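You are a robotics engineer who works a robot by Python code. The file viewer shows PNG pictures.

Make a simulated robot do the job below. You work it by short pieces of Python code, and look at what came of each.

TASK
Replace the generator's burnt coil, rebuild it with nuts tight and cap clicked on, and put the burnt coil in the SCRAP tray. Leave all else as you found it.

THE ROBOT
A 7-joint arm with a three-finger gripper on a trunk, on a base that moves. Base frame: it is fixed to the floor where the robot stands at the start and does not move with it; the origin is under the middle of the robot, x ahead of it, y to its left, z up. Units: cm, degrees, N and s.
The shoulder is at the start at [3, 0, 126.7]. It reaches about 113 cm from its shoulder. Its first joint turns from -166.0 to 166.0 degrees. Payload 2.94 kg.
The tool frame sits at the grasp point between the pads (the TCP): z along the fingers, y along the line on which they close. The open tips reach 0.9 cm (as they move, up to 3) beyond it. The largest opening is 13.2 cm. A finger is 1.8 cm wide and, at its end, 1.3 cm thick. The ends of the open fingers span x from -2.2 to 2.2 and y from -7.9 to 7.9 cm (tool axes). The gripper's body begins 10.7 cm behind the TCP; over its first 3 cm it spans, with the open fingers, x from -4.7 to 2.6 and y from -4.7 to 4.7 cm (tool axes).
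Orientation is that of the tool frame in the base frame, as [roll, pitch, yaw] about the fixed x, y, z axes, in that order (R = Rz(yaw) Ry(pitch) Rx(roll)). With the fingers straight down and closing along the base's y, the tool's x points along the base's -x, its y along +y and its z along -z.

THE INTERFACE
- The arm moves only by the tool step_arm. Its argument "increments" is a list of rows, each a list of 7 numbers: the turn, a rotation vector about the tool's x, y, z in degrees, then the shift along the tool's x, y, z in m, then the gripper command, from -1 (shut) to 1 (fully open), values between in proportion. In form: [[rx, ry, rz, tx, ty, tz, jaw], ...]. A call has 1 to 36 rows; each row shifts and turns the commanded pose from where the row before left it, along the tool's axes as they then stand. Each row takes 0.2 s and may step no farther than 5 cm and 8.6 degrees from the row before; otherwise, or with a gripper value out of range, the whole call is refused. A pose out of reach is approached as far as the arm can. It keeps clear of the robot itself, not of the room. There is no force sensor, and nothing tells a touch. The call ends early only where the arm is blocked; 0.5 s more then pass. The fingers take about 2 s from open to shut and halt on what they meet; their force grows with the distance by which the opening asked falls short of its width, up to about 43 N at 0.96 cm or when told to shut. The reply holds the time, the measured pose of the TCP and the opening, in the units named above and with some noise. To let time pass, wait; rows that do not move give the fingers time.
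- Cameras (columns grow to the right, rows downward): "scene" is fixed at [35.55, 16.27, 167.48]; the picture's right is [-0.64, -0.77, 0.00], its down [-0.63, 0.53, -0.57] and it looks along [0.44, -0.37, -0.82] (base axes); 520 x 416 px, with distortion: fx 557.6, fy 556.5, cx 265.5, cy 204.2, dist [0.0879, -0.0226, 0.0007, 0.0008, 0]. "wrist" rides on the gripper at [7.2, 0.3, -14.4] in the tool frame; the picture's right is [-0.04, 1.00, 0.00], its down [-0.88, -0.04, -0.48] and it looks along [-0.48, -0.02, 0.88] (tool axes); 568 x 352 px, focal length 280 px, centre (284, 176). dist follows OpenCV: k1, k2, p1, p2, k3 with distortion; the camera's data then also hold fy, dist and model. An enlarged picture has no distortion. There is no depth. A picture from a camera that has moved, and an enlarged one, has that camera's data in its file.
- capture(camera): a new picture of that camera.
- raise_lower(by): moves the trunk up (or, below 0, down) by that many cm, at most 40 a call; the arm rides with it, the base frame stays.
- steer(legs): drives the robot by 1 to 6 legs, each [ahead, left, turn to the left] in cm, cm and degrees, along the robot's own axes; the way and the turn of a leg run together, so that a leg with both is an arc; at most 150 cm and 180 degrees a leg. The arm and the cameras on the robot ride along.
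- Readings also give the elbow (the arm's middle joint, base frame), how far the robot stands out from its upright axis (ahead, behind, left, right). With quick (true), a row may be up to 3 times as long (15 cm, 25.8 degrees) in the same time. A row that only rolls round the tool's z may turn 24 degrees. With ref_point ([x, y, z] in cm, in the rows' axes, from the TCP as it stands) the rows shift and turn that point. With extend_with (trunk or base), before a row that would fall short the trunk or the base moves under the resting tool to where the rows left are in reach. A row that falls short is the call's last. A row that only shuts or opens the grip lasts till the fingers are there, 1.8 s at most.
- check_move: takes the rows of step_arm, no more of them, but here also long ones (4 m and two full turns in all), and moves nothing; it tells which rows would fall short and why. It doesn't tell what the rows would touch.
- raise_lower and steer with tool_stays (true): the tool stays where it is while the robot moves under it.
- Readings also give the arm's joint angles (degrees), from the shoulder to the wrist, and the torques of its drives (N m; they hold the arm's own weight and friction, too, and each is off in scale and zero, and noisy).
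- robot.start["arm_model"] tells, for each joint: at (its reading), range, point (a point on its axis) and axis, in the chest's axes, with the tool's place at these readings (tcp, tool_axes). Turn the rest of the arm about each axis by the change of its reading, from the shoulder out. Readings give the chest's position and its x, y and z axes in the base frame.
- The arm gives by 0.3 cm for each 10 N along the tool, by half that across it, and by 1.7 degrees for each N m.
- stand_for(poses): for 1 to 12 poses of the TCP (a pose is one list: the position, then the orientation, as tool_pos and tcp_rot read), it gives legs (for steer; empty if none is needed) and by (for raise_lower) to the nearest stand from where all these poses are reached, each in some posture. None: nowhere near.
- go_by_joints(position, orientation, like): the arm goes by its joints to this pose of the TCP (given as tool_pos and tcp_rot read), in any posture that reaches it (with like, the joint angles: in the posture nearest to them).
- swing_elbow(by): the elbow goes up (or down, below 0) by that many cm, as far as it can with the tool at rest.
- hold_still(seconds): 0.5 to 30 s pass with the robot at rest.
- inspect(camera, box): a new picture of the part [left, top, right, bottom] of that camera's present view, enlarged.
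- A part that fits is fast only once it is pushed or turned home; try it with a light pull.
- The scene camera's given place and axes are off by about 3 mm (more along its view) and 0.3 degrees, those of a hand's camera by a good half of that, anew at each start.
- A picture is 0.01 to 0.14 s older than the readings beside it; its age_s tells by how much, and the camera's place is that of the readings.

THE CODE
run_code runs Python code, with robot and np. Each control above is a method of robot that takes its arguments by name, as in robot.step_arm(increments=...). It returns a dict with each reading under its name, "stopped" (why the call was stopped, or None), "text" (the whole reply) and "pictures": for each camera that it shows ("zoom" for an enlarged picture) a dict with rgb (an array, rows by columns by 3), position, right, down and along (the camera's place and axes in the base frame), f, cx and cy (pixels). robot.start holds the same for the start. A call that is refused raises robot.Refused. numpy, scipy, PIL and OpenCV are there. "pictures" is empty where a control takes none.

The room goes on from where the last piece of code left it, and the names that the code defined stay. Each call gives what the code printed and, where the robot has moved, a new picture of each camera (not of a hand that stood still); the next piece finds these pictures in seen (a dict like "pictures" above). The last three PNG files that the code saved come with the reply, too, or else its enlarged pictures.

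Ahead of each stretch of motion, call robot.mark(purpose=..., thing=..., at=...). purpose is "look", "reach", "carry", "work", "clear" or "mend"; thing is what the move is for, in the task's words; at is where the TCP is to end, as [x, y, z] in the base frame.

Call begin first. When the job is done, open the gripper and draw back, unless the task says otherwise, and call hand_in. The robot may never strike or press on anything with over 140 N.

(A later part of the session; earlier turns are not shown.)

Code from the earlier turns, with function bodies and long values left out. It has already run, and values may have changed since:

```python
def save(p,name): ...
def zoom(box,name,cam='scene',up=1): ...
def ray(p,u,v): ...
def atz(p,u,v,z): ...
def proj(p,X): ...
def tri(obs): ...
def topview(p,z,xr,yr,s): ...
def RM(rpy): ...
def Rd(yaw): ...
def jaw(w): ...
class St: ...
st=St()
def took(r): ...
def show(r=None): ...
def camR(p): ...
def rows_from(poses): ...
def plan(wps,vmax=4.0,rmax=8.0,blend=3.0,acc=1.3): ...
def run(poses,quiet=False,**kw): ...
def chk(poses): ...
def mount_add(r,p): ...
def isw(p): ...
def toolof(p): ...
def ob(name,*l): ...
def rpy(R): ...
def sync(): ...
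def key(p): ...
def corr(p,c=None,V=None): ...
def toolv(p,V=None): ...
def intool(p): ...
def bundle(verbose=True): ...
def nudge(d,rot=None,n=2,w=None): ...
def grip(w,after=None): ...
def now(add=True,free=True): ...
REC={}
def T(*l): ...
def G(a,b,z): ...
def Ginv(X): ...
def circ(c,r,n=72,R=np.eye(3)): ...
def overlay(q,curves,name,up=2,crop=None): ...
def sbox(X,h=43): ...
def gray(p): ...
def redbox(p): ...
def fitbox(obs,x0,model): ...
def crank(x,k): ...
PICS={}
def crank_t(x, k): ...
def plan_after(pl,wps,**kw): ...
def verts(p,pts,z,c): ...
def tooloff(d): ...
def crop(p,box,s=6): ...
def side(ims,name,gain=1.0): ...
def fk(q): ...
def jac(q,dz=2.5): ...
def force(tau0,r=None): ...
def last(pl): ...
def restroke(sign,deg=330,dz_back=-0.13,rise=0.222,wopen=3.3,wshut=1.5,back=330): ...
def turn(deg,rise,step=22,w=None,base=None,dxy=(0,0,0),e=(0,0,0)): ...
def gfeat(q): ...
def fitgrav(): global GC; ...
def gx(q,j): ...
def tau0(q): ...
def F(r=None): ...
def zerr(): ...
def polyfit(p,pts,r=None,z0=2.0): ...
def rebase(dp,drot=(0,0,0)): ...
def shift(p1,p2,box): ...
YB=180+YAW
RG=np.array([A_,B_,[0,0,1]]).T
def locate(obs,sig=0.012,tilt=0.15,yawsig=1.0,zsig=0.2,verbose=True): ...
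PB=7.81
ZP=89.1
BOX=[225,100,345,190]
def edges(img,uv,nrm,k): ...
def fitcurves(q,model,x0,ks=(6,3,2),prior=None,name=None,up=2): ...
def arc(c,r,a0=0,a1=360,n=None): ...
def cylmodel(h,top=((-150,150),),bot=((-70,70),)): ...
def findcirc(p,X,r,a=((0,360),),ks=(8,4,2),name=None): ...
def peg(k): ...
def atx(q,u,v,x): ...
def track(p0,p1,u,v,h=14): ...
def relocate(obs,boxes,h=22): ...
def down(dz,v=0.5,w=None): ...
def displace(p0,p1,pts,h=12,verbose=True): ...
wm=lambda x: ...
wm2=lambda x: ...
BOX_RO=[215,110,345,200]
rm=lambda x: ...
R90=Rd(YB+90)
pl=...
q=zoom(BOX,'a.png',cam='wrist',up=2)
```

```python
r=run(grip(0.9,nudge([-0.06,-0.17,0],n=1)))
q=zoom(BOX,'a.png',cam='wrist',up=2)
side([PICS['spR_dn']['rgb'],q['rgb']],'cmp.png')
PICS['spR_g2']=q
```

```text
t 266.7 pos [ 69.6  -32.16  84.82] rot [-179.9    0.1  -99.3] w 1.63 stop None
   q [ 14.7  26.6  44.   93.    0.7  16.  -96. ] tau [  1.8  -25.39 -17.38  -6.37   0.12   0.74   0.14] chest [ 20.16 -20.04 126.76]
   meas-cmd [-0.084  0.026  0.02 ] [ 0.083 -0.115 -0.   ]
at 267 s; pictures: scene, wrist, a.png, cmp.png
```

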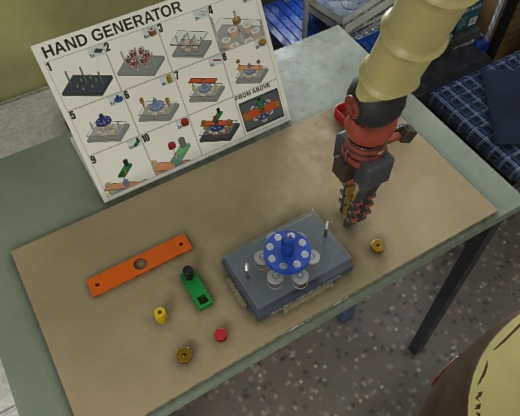

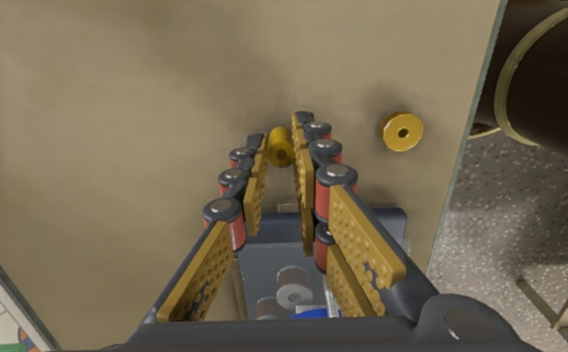

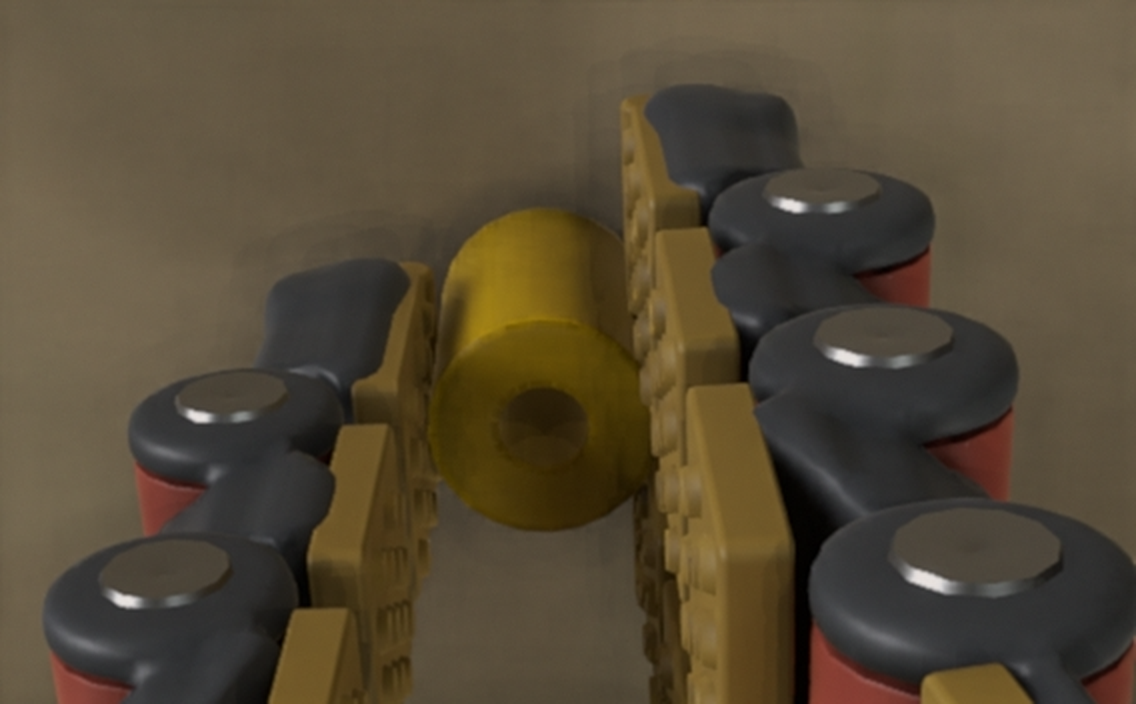

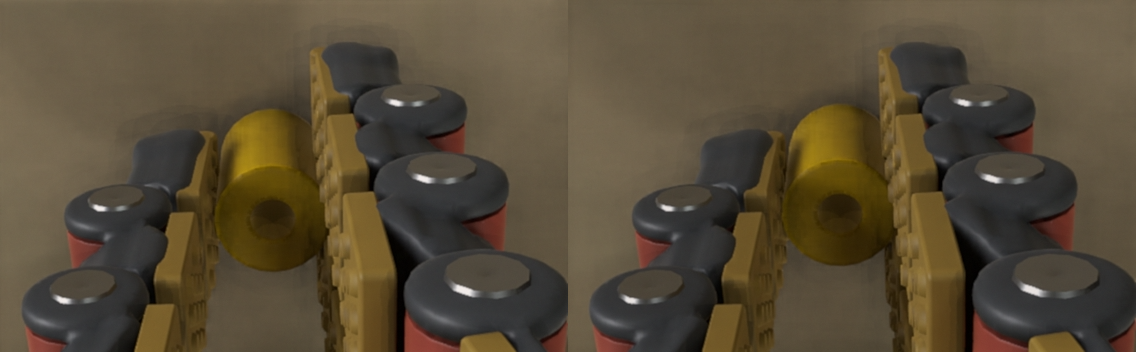

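```python
robot.mark(purpose="carry", thing="right yellow spacer", at=list(map(float,G(0.05,-PB+0.1,88.7))))
a0=Ginv(st.cp)
pl=plan([dict(p=G(a0[0],a0[1],94.3),R=R90,b=3),dict(p=G(0.08,-PB+0.15,94.3),R=R90,b=0.5),dict(p=G(0.08,-PB+0.15,93.6),R=R90,v=1)],rmax=8.5)
r=run(pl)
qa=zoom(BOX,'a.png',cam='wrist',up=2)
qb=zoom([225,180,345,300],'b.png',cam='wrist',up=2)
qs=zoom(sbox(G(0,-PB,89),h=30),'c.png',up=2)
print(F(),zerr())
```

```text
t 268.9 pos [ 68.29 -24.18  93.65] rot [-179.9    0.1  -99.3] w 1.63 stop None
   q [  5.5  14.2  42.  102.3   0.5  21.1 -86.5] tau [  2.38 -21.47 -18.92  -7.76   0.04   0.74   0.22] chest [ 20.03 -19.91 126.88]
   meas-cmd [-0.063  0.107  0.05 ] [ 0.083 -0.115 -0.   ]
[ 0.24   1.201 -1.241] -1.5072516600774435
at 269 s; pictures: scene, wrist, a.png, b.png, c.png
```

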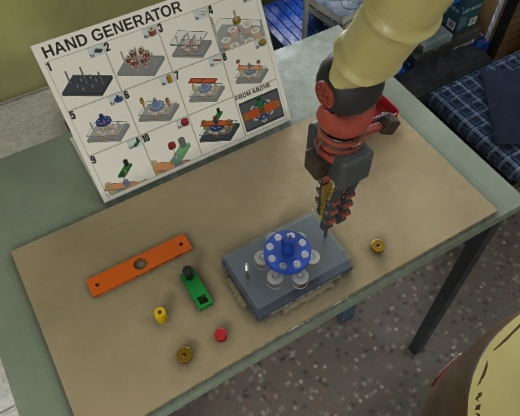

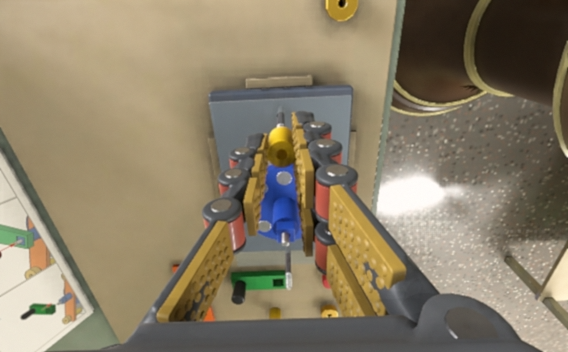

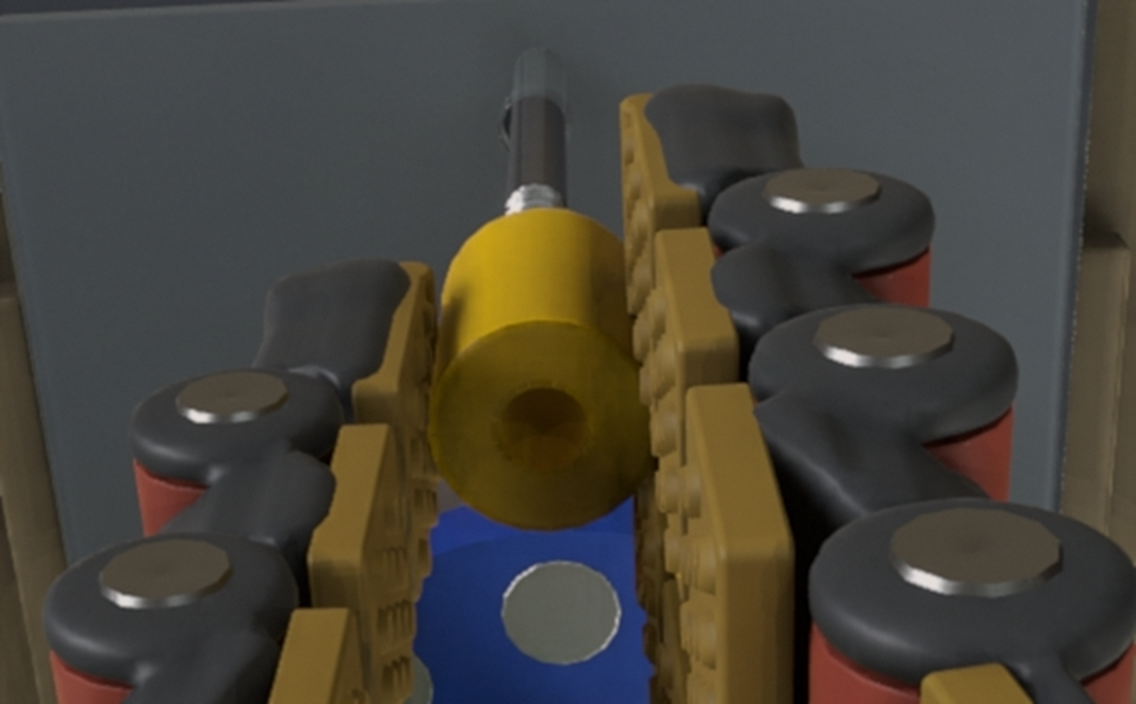

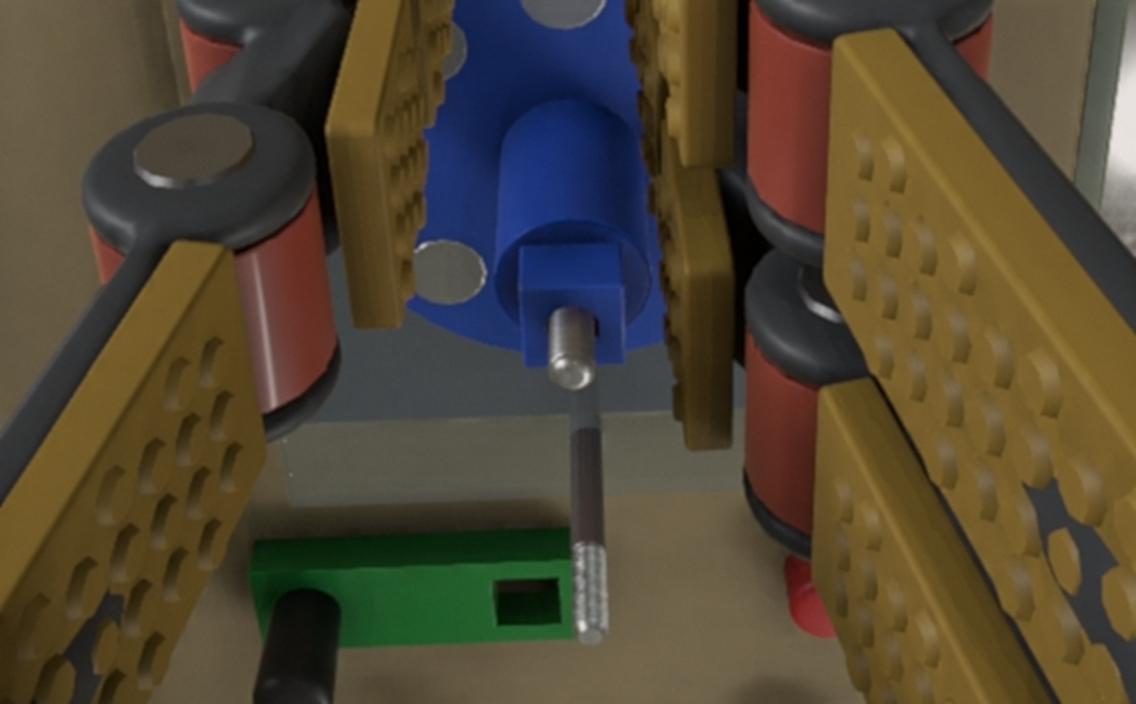

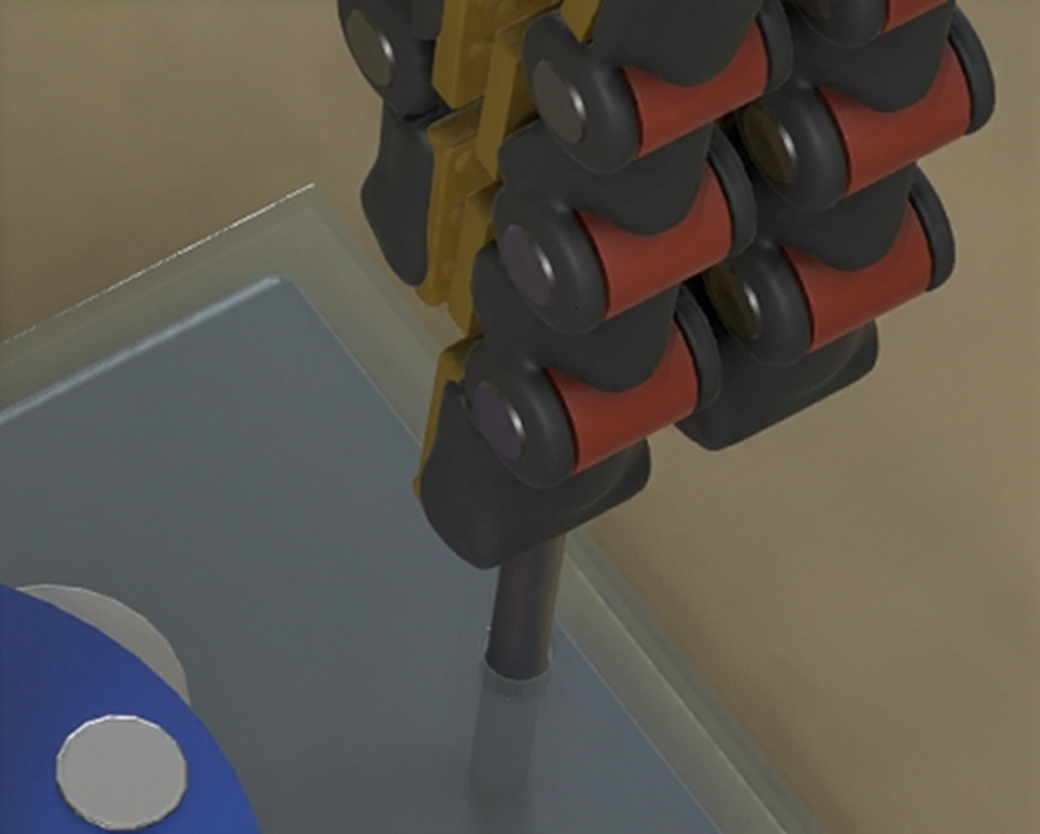

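```python
import inspect as _i
now()
print(F(),zerr())
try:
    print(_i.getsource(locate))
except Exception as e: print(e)
try:
    p,R=locate([(qb,571,374,(0,0,91.68)),(qb,591,636,(0,PB,ZP)),(qa,537.5,93,(0,-PB-0.3,84.82)),(qa,538.5,47,(0,-PB-0.3,82.5))])
    print(p, R.T@(np.array([0,-PB,ZP])-p))
except Exception as e: print('E',e)
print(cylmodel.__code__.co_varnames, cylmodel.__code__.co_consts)
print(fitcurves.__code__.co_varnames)
```

```text
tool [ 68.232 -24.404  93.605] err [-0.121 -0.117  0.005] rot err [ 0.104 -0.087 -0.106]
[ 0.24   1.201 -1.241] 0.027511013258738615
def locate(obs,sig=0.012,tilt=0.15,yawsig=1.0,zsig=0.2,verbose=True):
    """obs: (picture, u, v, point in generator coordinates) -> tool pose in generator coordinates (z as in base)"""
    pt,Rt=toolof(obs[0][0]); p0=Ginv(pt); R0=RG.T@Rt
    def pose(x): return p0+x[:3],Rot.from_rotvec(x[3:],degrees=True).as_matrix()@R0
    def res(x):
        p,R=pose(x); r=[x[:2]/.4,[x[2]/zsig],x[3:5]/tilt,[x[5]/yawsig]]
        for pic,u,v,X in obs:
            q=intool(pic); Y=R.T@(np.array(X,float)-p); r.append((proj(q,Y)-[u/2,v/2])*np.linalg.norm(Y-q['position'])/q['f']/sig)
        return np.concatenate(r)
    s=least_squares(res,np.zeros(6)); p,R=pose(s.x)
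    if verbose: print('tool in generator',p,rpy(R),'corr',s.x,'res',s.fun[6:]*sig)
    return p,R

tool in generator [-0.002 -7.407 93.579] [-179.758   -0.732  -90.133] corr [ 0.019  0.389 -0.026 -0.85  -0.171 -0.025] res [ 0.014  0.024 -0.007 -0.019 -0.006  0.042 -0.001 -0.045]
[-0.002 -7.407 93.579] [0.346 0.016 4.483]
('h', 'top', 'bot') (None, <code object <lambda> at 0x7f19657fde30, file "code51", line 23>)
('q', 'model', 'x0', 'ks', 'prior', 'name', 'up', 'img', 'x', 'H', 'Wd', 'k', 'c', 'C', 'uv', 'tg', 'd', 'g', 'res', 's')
at 269 s; pictures: none, as the robot has not moved
```

```python
p,R=locate([(qb,571,374,(0,0,91.68)),(qb,591,636,(0,PB,ZP))])
print(p, R.T@(np.array([0,-PB,ZP])-p))
qi=intool(qa)
def g2t(X,p,R): return (np.atleast_2d(X)-p)@R
cur=[g2t(arc(np.array([0,-PB,z]),0.3),p,R) for z in (82.5,84.82,87.4,89.1)]
overlay(qi,cur,'o.png',up=2)
```

```text
tool in generator [-0.016 -6.998 93.056] [-179.928   -0.2    -90.292] corr [ 0.004  0.797 -0.549 -0.317 -0.002 -0.186] res [ 0.001  0.012 -0.001 -0.012]
[-0.016 -6.998 93.056] [ 0.798 -0.016  3.959]
at 269 s; pictures: o.png
```

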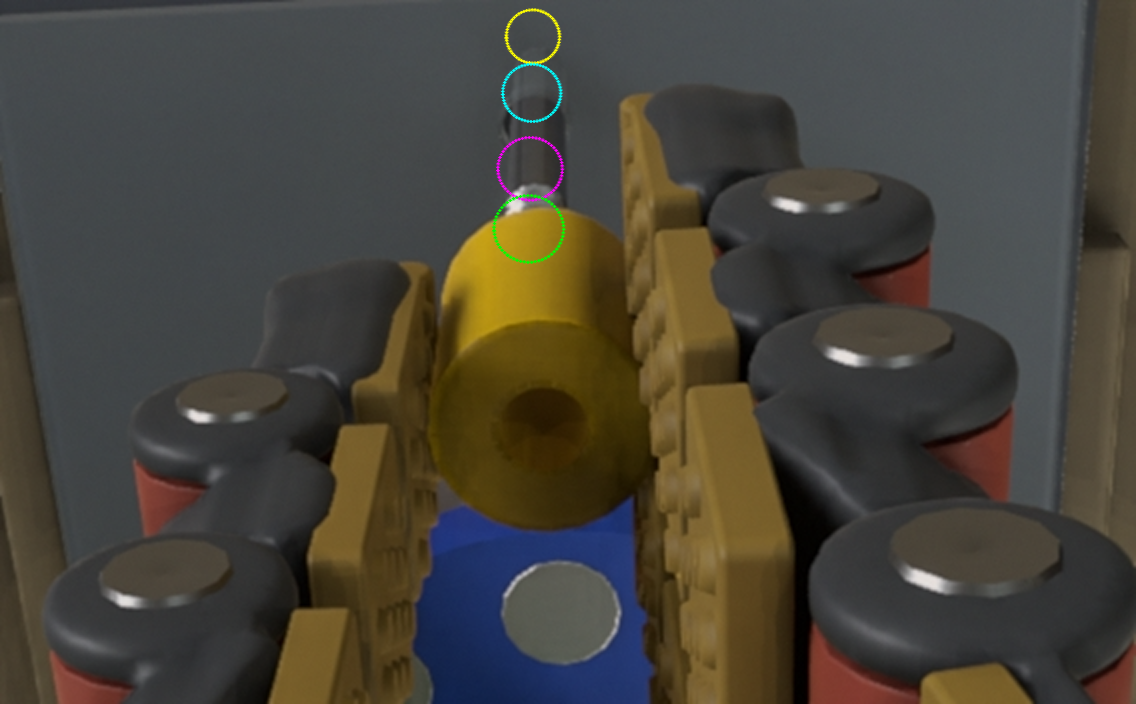

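```python
pt,Rt=toolof(qa); p0=Ginv(pt); R0=RG.T@Rt
print(p0,rpy(R0))
pt,Rt=toolof(qb); print(Ginv(pt))
p0=np.array([0.0,-7.76,93.58]); R0=RG.T@R90
overlay(intool(qa),[g2t(arc(np.array([0,-PB,z]),0.3),p0,R0) for z in (82.5,84.82,87.4,89.1)],'o.png',up=2)
overlay(intool(qb),[g2t(arc(np.array([0,PB,z]),0.3),p0,R0) for z in (82.5,84.82,87.4,89.1)]+[g2t(arc(np.array([0,0,91.68]),0.3),p0,R0),g2t(arc(np.array([0,0,89.65]),1.1),p0,R0),g2t(arc(np.array([0,0,86.63]),4.0),p0,R0)],'o2.png',up=2)
```

```text
[-0.021 -7.795 93.605] [-179.931    0.117  -90.106]
[-0.021 -7.795 93.605]
at 269 s; pictures: o.png, o2.png
```

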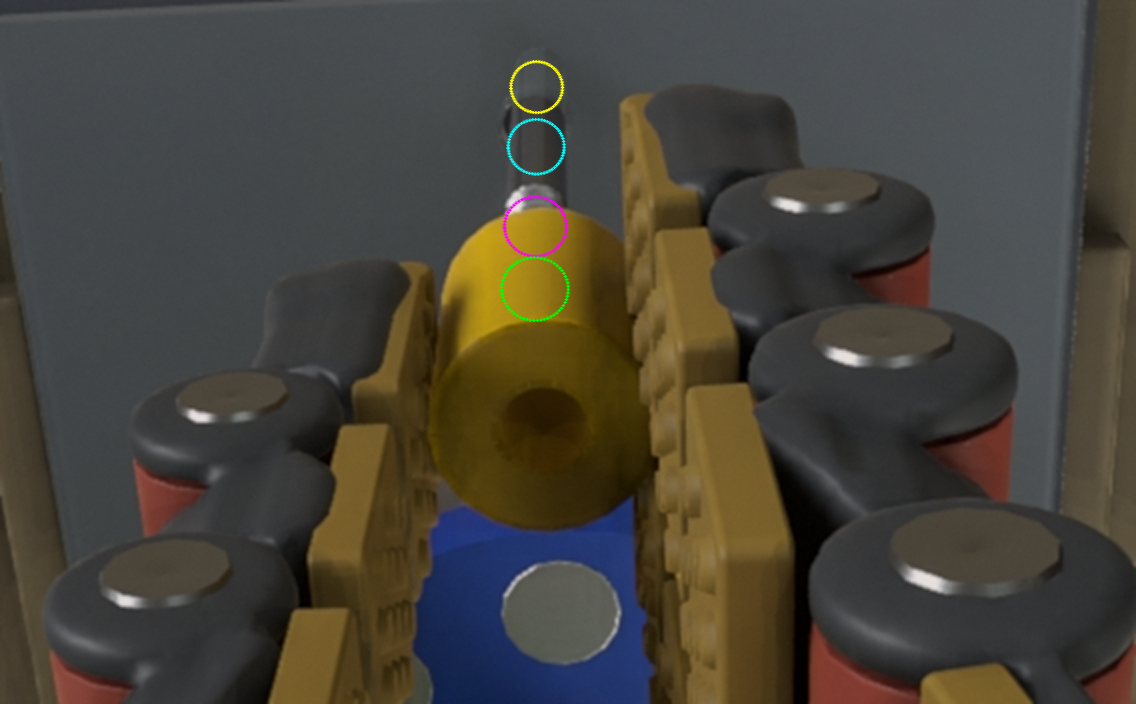

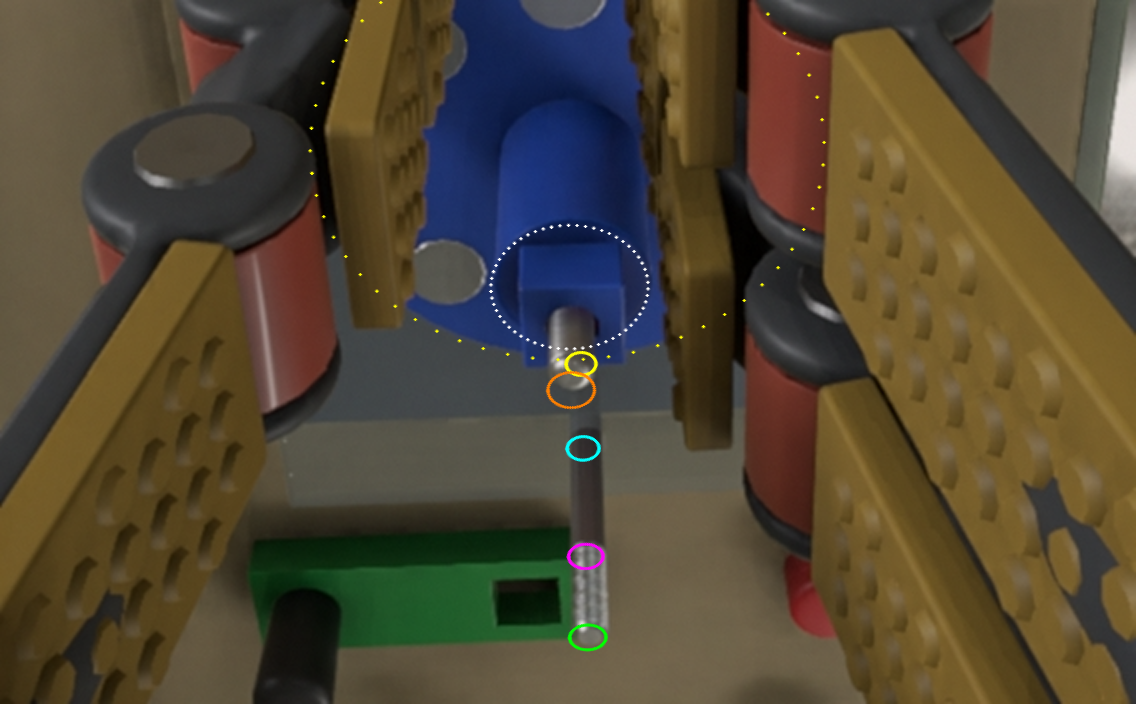

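```python
p,R=locate([(qa,534.5,185,(0,-PB-0.3,87.4)),(qb,589,543,(0,PB-0.3,87.4)),(qb,591,636,(0,PB,ZP)),(qa,538.5,47,(0,-PB-0.3,82.5))],sig=0.03)
tg=R.T@(np.array([0,-PB,ZP])-p); print('post top in tool',tg)
x,e=fitcurves(intool(qa),cylmodel(2.55,top=((-55,55),(125,235)),bot=((-60,50),)),[0,0.05,1.25,0.892],prior=[1,1,0.3,0.002],name='o.png'); print(x,e)
x2,e=fitcurves(intool(PICS['spR_on']),cylmodel(2.55,top=((-55,55),(125,235)),bot=((-60,50),)),[0,0.05,1.25,0.892],prior=[1,1,0.3,0.002],name='o2.png'); print(x2,e)
```

```text
tool in generator [ 0.015 -7.59  93.42 ] [-179.9      0.125  -90.141] corr [ 0.036  0.205 -0.185  0.008 -0.03  -0.035] res [ 0.011 -0.013 -0.006 -0.012  0.006  0.005 -0.011  0.019]
post top in tool [0.229 0.022 4.319]
[0.103 0.083 1.329 0.892] 0.2621182282317114
[0.088 0.078 1.133 0.892] 0.3450595953681781
at 269 s; pictures: o.png, o2.png
```

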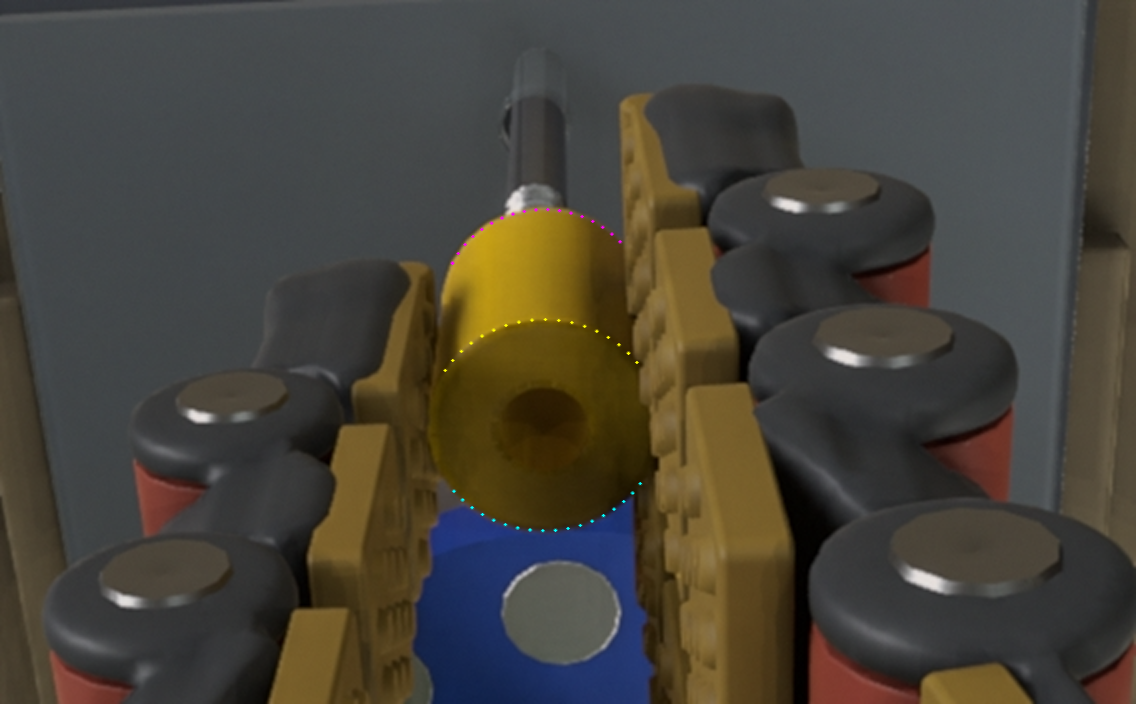

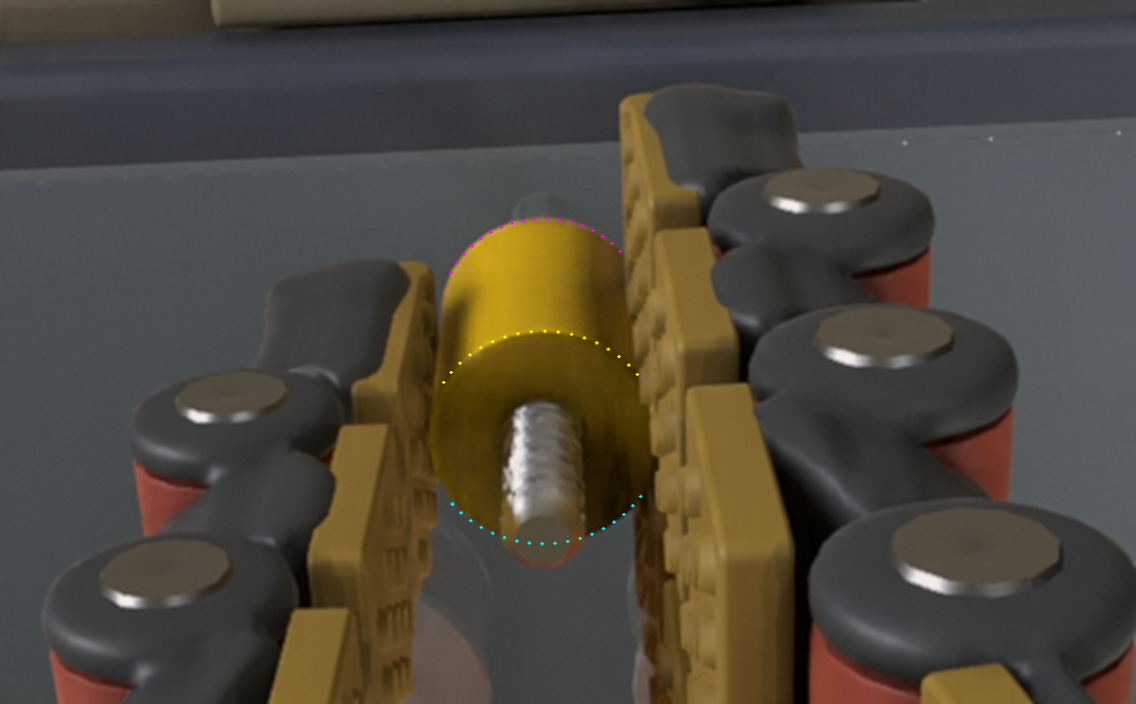

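```python
pl=nudge([0.08,-0.06,0.15],n=1)
pl=plan_after(pl,[dict(p=last(pl)[0]+[0,0,-0.85],R=R90,v=0.45)]) if False else pl
r=run(pl+[(pl[-1][0]+np.array([0,0,-d]),pl[-1][1],pl[-1][2]) for d in (0.4,0.85)])
now(free=False); f=F(); z=zerr(); print(f,z)
qa=zoom(BOX,'a.png',cam='wrist',up=2)
```

```text
t 269.9 pos [ 68.19 -24.27  92.56] rot [-179.9    0.1  -99.3] w 1.63 stop None
   q [  5.6  15.2  42.6 101.8   0.4  20.  -86.6] tau [  1.4  -21.8  -17.38  -7.09   0.09   0.81   0.12] chest [ 20.04 -19.91 126.88]
   meas-cmd [-0.21   0.106 -0.04 ] [ 0.083 -0.115 -0.   ]
   tool [ 68.344 -24.374  92.469] err [-0.055  0.002 -0.131] rot err [ 0.031 -0.194 -0.152]
[0.455 0.596 0.312] -0.08561135172924139
at 270 s; pictures: scene, wrist, a.png
```

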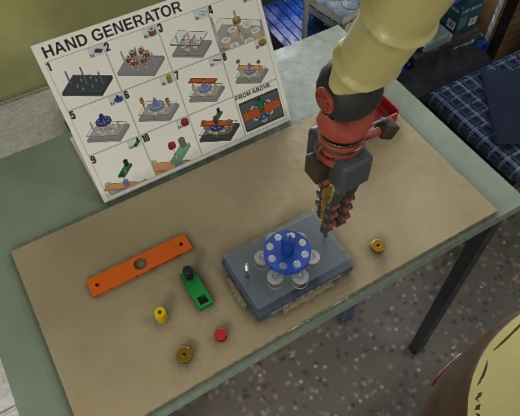

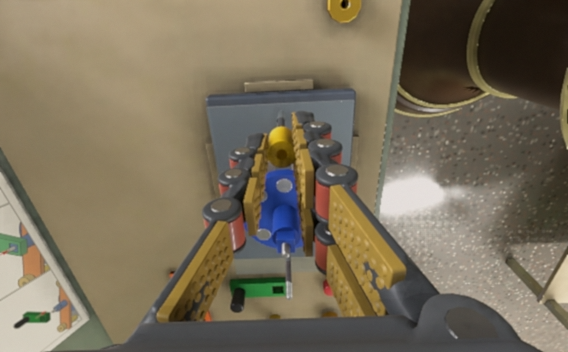

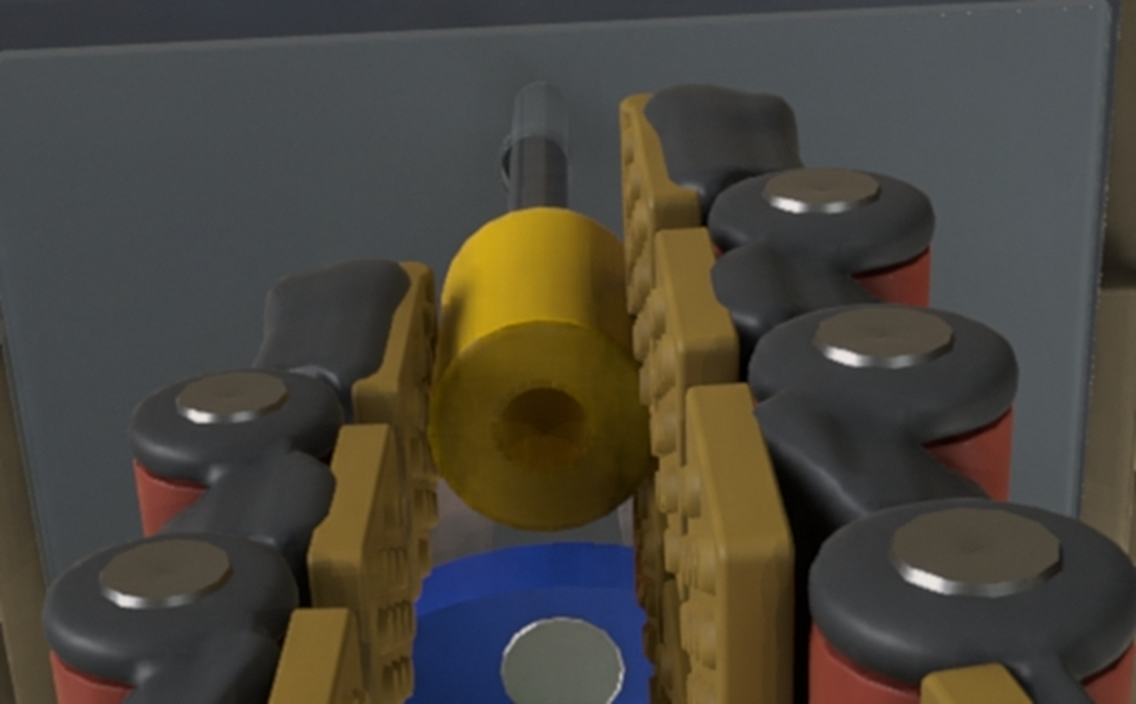

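```python
r=run(down(st.cp[2]-88.8,v=1.3))
now(free=False); f=F(); z=zerr(); print(f,z)
qa=zoom(BOX,'a.png',cam='wrist',up=2)
if f[2]<4 and z<0.2:
    robot.mark(purpose="clear", thing="right yellow spacer", at=list(map(float,st.cp+[0,0,7])))
    r=run(grip(3.2))
    qb=zoom(BOX,'b.png',cam='wrist',up=2); PICS['spR_back']=qb; REC['spR_back']=(st.cp.copy(),st.cR.copy())
    a0=Ginv(st.cp)
    robot.mark(purpose="reach", thing="left yellow spacer", at=list(map(float,G(2.5,22.5,84.8))))
    pl=plan([dict(p=G(a0[0],a0[1],96),R=R90,w=3.4,b=2.5),dict(p=G(2.6,22.5,96.0),R=R90,w=3.4,b=4),dict(p=G(2.6,22.5,88.0),R=R90,w=3.4,b=0.5),dict(p=G(2.6,22.5,84.8),R=R90,w=3.4,v=1.5)],rmax=8.5)
    r=run(pl)
    q=zoom(BOX,'c.png',cam='wrist',up=2)
    side([PICS['spL_dn']['rgb'],PICS['spL_rel']['rgb'],q['rgb']],'cmp.png')
```

```text
t 270.9 pos [ 68.31 -24.3   88.72] rot [-180.     0.1  -99.3] w 1.63 stop None
   q [  5.6  19.5  44.3  99.1   0.5  16.8 -86.7] tau [  1.13 -21.58 -17.56  -5.41   0.2    0.6    0.19] chest [ 20.03 -19.9  126.88]
   meas-cmd [-0.09   0.076 -0.08 ] [ 0.099 -0.016  0.   ]
   tool [ 68.415 -24.476  88.839] err [ 0.015 -0.101  0.039] rot err [ 0.143 -0.065 -0.175]
[-0.22  -0.479  2.423] -0.02038089834972112
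t 271.9 pos [ 68.34 -24.33  88.68] rot [-180.     0.1  -99.3] w 3.26 stop None
   q [  5.6  19.6  44.3  99.    0.4  16.8 -86.6] tau [  1.52 -22.8  -17.56  -6.33   0.04   0.66   0.27] chest [ 20.04 -19.9  126.88]
   meas-cmd [-0.06   0.046 -0.12 ] [ 0.099 -0.016  0.   ]
t 276.2 pos [75.65  4.92 84.82] rot [-179.8    0.   -99.3] w 3.45 stop None
   q [-25.3  36.3  37.5  79.8  -0.2  26.  -55.1] tau [  1.86 -29.2  -20.4   -8.76   0.18   0.7    0.1 ] chest [ 20.15 -19.72 126.79]
   meas-cmd [-0.064 -0.149  0.02 ] [-0.032 -0.197 -0.   ]
at 276 s; pictures: scene, wrist, b.png, c.png, cmp.png
```

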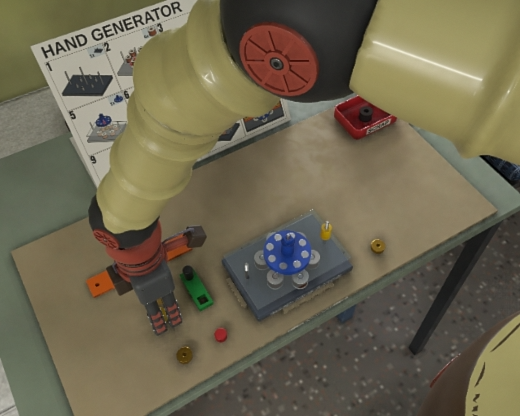

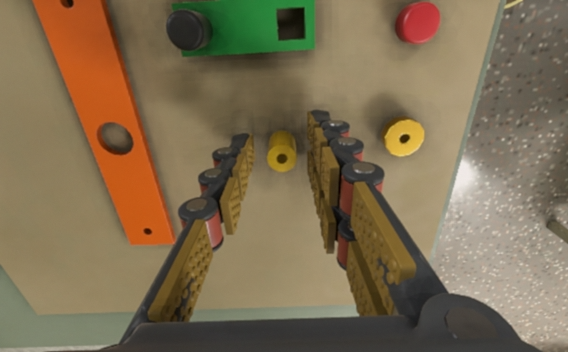

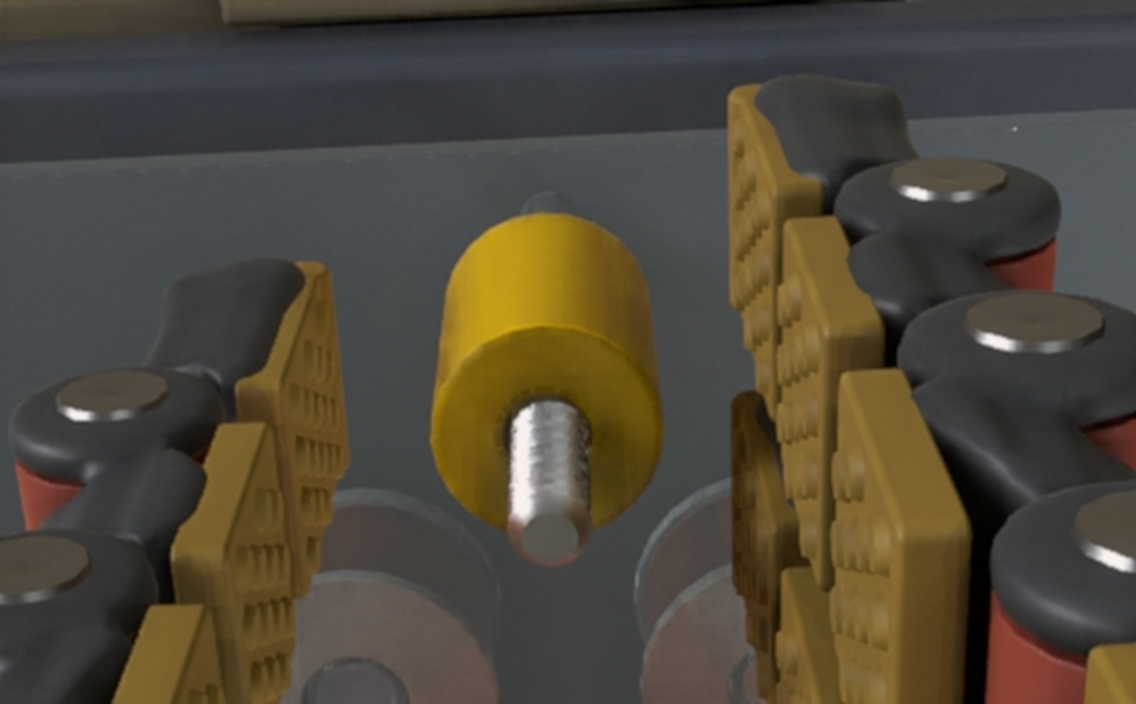

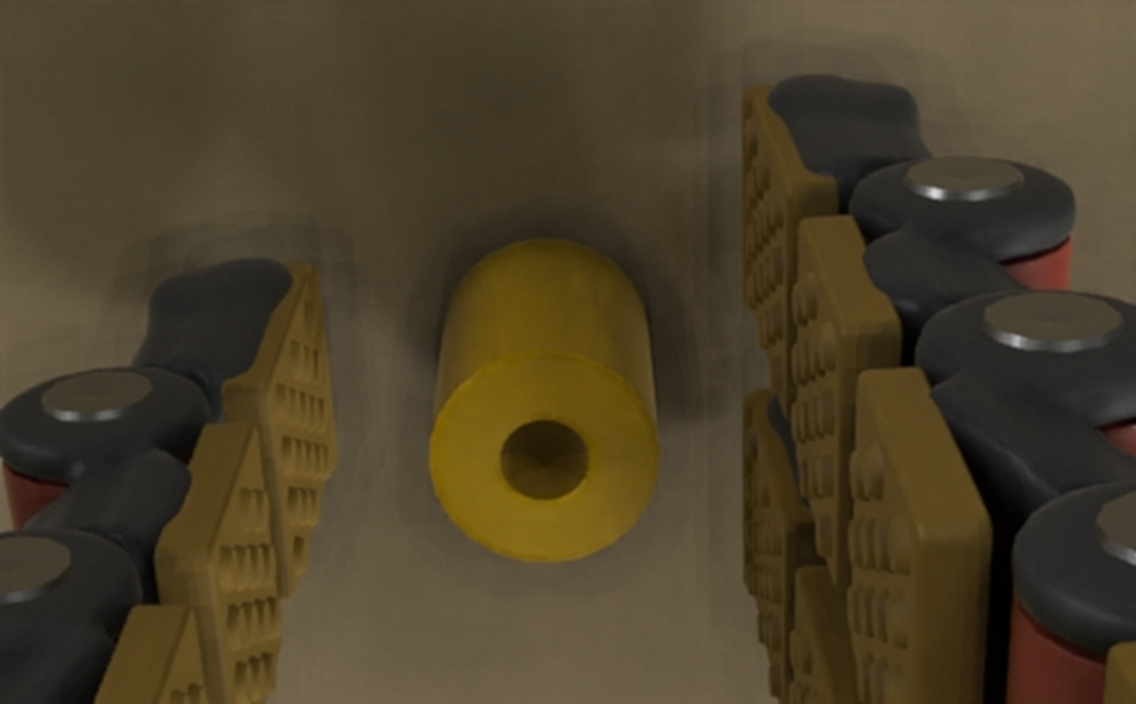

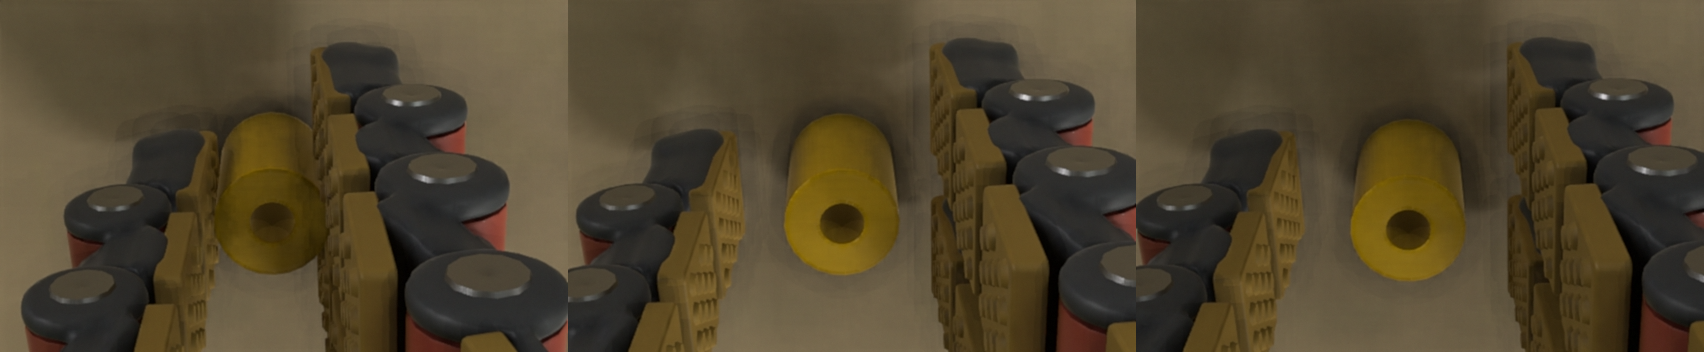

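```python
r=run(grip(0.9,nudge([-0.12,0,0],n=1)))
if 1.5<r['opening' if 'opening' in r else [k for k in r if 'open' in k or 'grip' in k][0]]<1.8:
    robot.mark(purpose="carry", thing="left yellow spacer", at=list(map(float,G(0.05,PB,88.8))))
    a0=Ginv(st.cp)
    pl=plan([dict(p=G(a0[0],a0[1],94.3),R=R90,b=4),dict(p=G(0.1,PB,94.3),R=R90,b=0.5),dict(p=G(0.1,PB,93.6),R=R90,v=1)],rmax=8.5)
    r=run(pl)
    now()
    qa=zoom(BOX,'a.png',cam='wrist',up=2)
    qb=zoom([205,0,345,100],'b.png',cam='wrist',up=2)
    print(F(),zerr())
```

```text
t 278.1 pos [75.72  4.99 84.87] rot [-180.    -0.1  -99.3] w 1.7 stop None
   q [-25.3  37.3  35.6  80.8  -0.3  25.9 -55. ] tau [  1.37 -27.94 -19.58  -7.7    0.25   0.85   0.18] chest [ 20.13 -19.74 126.79]
   meas-cmd [-0.014 -0.198  0.07 ] [-0.099  0.016  0.   ]
t 280.3 pos [70.68 -8.96 93.69] rot [179.9  -0.2 -99.3] w 1.7 stop None
   q [-12.9  18.4  38.8  98.4  -0.4  24.1 -67.4] tau [  0.52 -22.9  -18.38  -7.5    0.06   0.79   0.21] chest [ 20.13 -19.85 126.83]
   meas-cmd [-0.193  0.064  0.09 ] [-0.181  0.131 -0.   ]
   tool [70.916 -9.058 93.61 ] err [ 0.043 -0.034  0.01 ] rot err [-0.179 -0.057 -0.201]
[0.18  0.725 0.864] 0.049773879532772014
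at 280 s; pictures: scene, wrist, a.png, b.png
```

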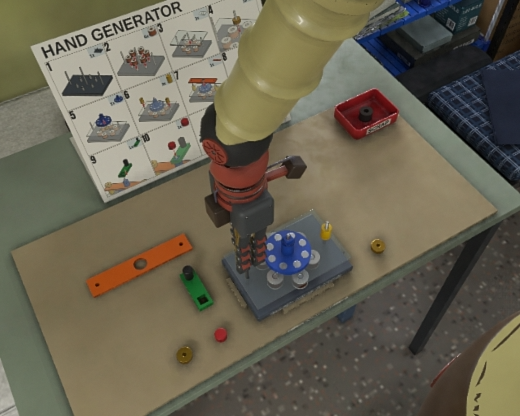

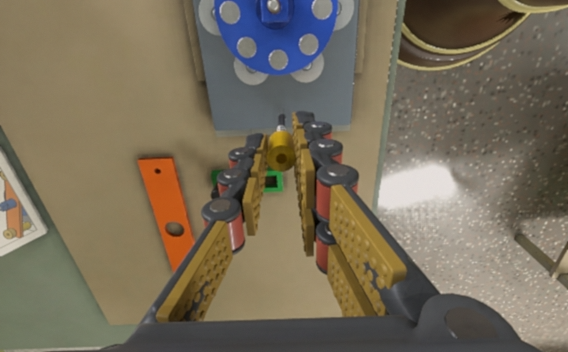

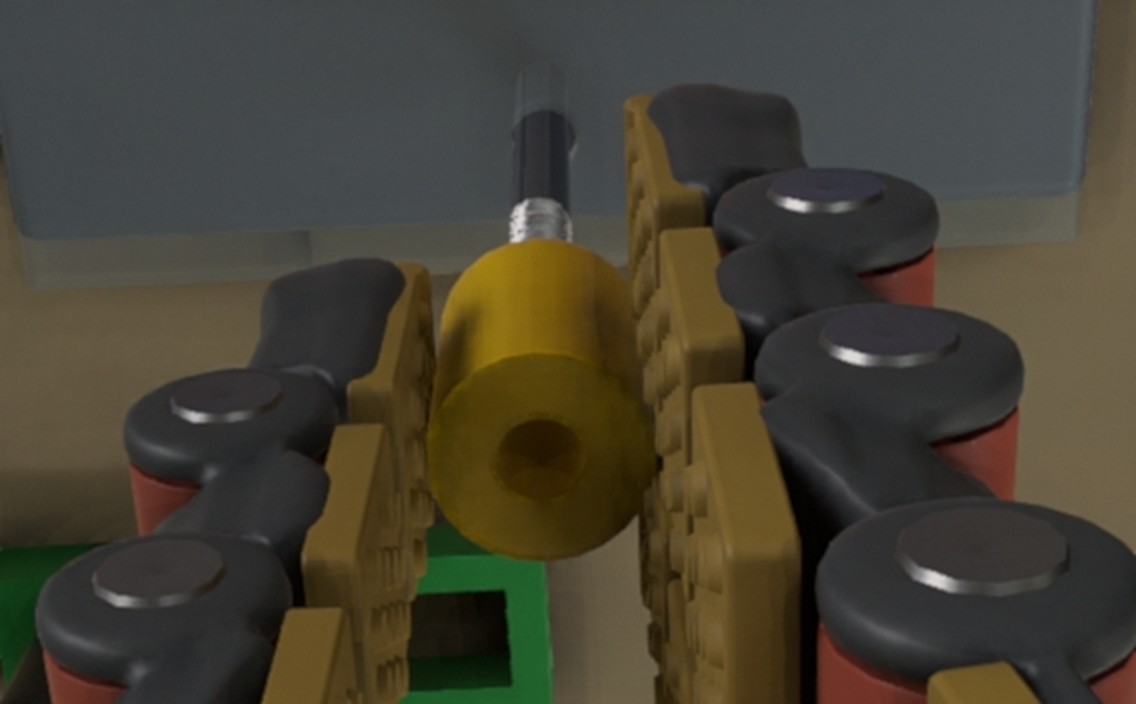

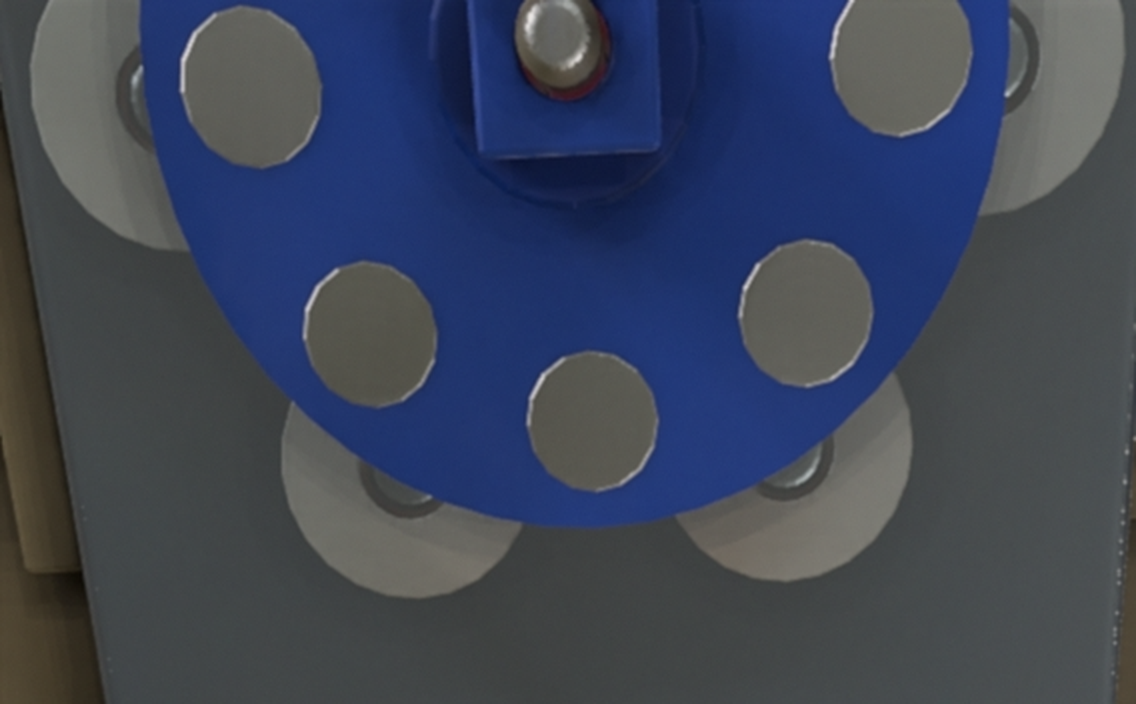

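```python
p,R=locate([(qa,541,198,(0,PB-0.3,87.4)),(qa,541,62,(0,PB-0.3,82.5)),(qb,557,30,(0,0,91.45))],sig=0.03)
tg=R.T@(np.array([0,PB,ZP])-p); print('post top in tool',tg)
x,e=fitcurves(intool(qa),cylmodel(2.55,top=((-55,55),(125,235)),bot=((-60,50),)),[-0.15,0.05,1.3,0.892],prior=[1,1,0.3,0.002],name='o.png'); print(x,e)
overlay(intool(qa),[g2t(arc(np.array([0,PB,z]),0.3),p,R) for z in (82.5,84.82,87.4,89.1)]+cylmodel(2.55)(x),'o.png',up=2)
```

```text
tool in generator [ 0.057  7.907 93.481] [-179.926   -0.166  -90.305] corr [-0.091  0.124 -0.129  0.001  0.011 -0.104] res [-0.006 -0.011  0.005  0.005  0.001  0.005]
post top in tool [0.085 0.062 4.381]
[-0.16   0.043  1.313  0.892] 0.2055631859049788
at 280 s; pictures: o.png
```

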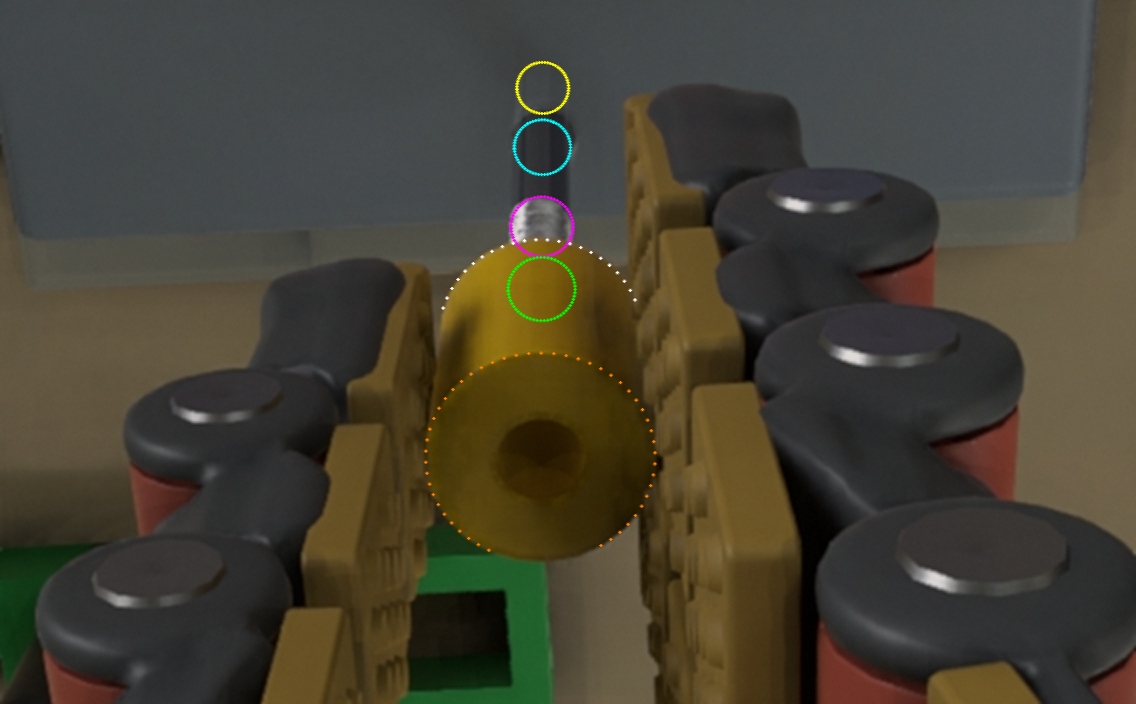

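```python
pl=nudge([0.21,0.01,0.1],n=1)
r=run(pl+[(pl[-1][0]+np.array([0,0,-d]),pl[-1][1],pl[-1][2]) for d in (0.2,0.55,0.95)])
now(free=False); f=F(); z=zerr(); print(f,z)
qa=zoom(BOX,'a.png',cam='wrist',up=2)
x2,e=fitcurves(intool(qa),cylmodel(2.55,top=((-55,55),(125,235)),bot=((-60,50),)),x,prior=[1,1,0.3,0.002]); print(x2,e)
if f[2]<3.5 and z<0.2 and np.abs(x2-x).max()<0.1:
    r=run(down(st.cp[2]-88.8,v=1.3))
    now(free=False); f=F(); z=zerr(); print(f,z)
    qa=zoom(BOX,'b.png',cam='wrist',up=2)
```

```text
t 281.5 pos [70.77 -9.18 92.61] rot [-179.9   -0.1  -99.3] w 1.7 stop None
   q [-12.6  19.3  39.4  98.1  -0.3  22.8 -67.7] tau [  1.7  -23.46 -18.94  -7.11   0.17   1.09   0.24] chest [ 20.11 -19.87 126.83]
   meas-cmd [-0.059  0.049  0.06 ] [-0.115 -0.083  0.   ]
   tool [70.792 -9.323 92.551] err [-0.038 -0.094  0.001] rot err [-0.196 -0.189 -0.222]
[ 1.333  0.265 -1.531] 0.030408201324711115
[-0.153  0.044  1.303  0.892] 0.21272661819908462
t 282.6 pos [70.82 -9.16 88.79] rot [-180.    -0.1  -99.3] w 1.67 stop None
   q [-12.5  23.4  41.   95.6  -0.1  19.7 -67.9] tau [  2.71 -22.19 -17.29  -6.53  -0.23   1.08   0.19] chest [ 20.1  -19.82 126.83]
   meas-cmd [-0.009  0.069 -0.01 ] [-0.099  0.016  0.   ]
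   tool [70.897 -9.299 88.888] err [ 0.068 -0.07   0.088] rot err [-0.058 -0.196 -0.25 ]
[0.29  3.983 1.989] 0.03896291641110139
at 283 s; pictures: scene, wrist, a.png, b.png
```

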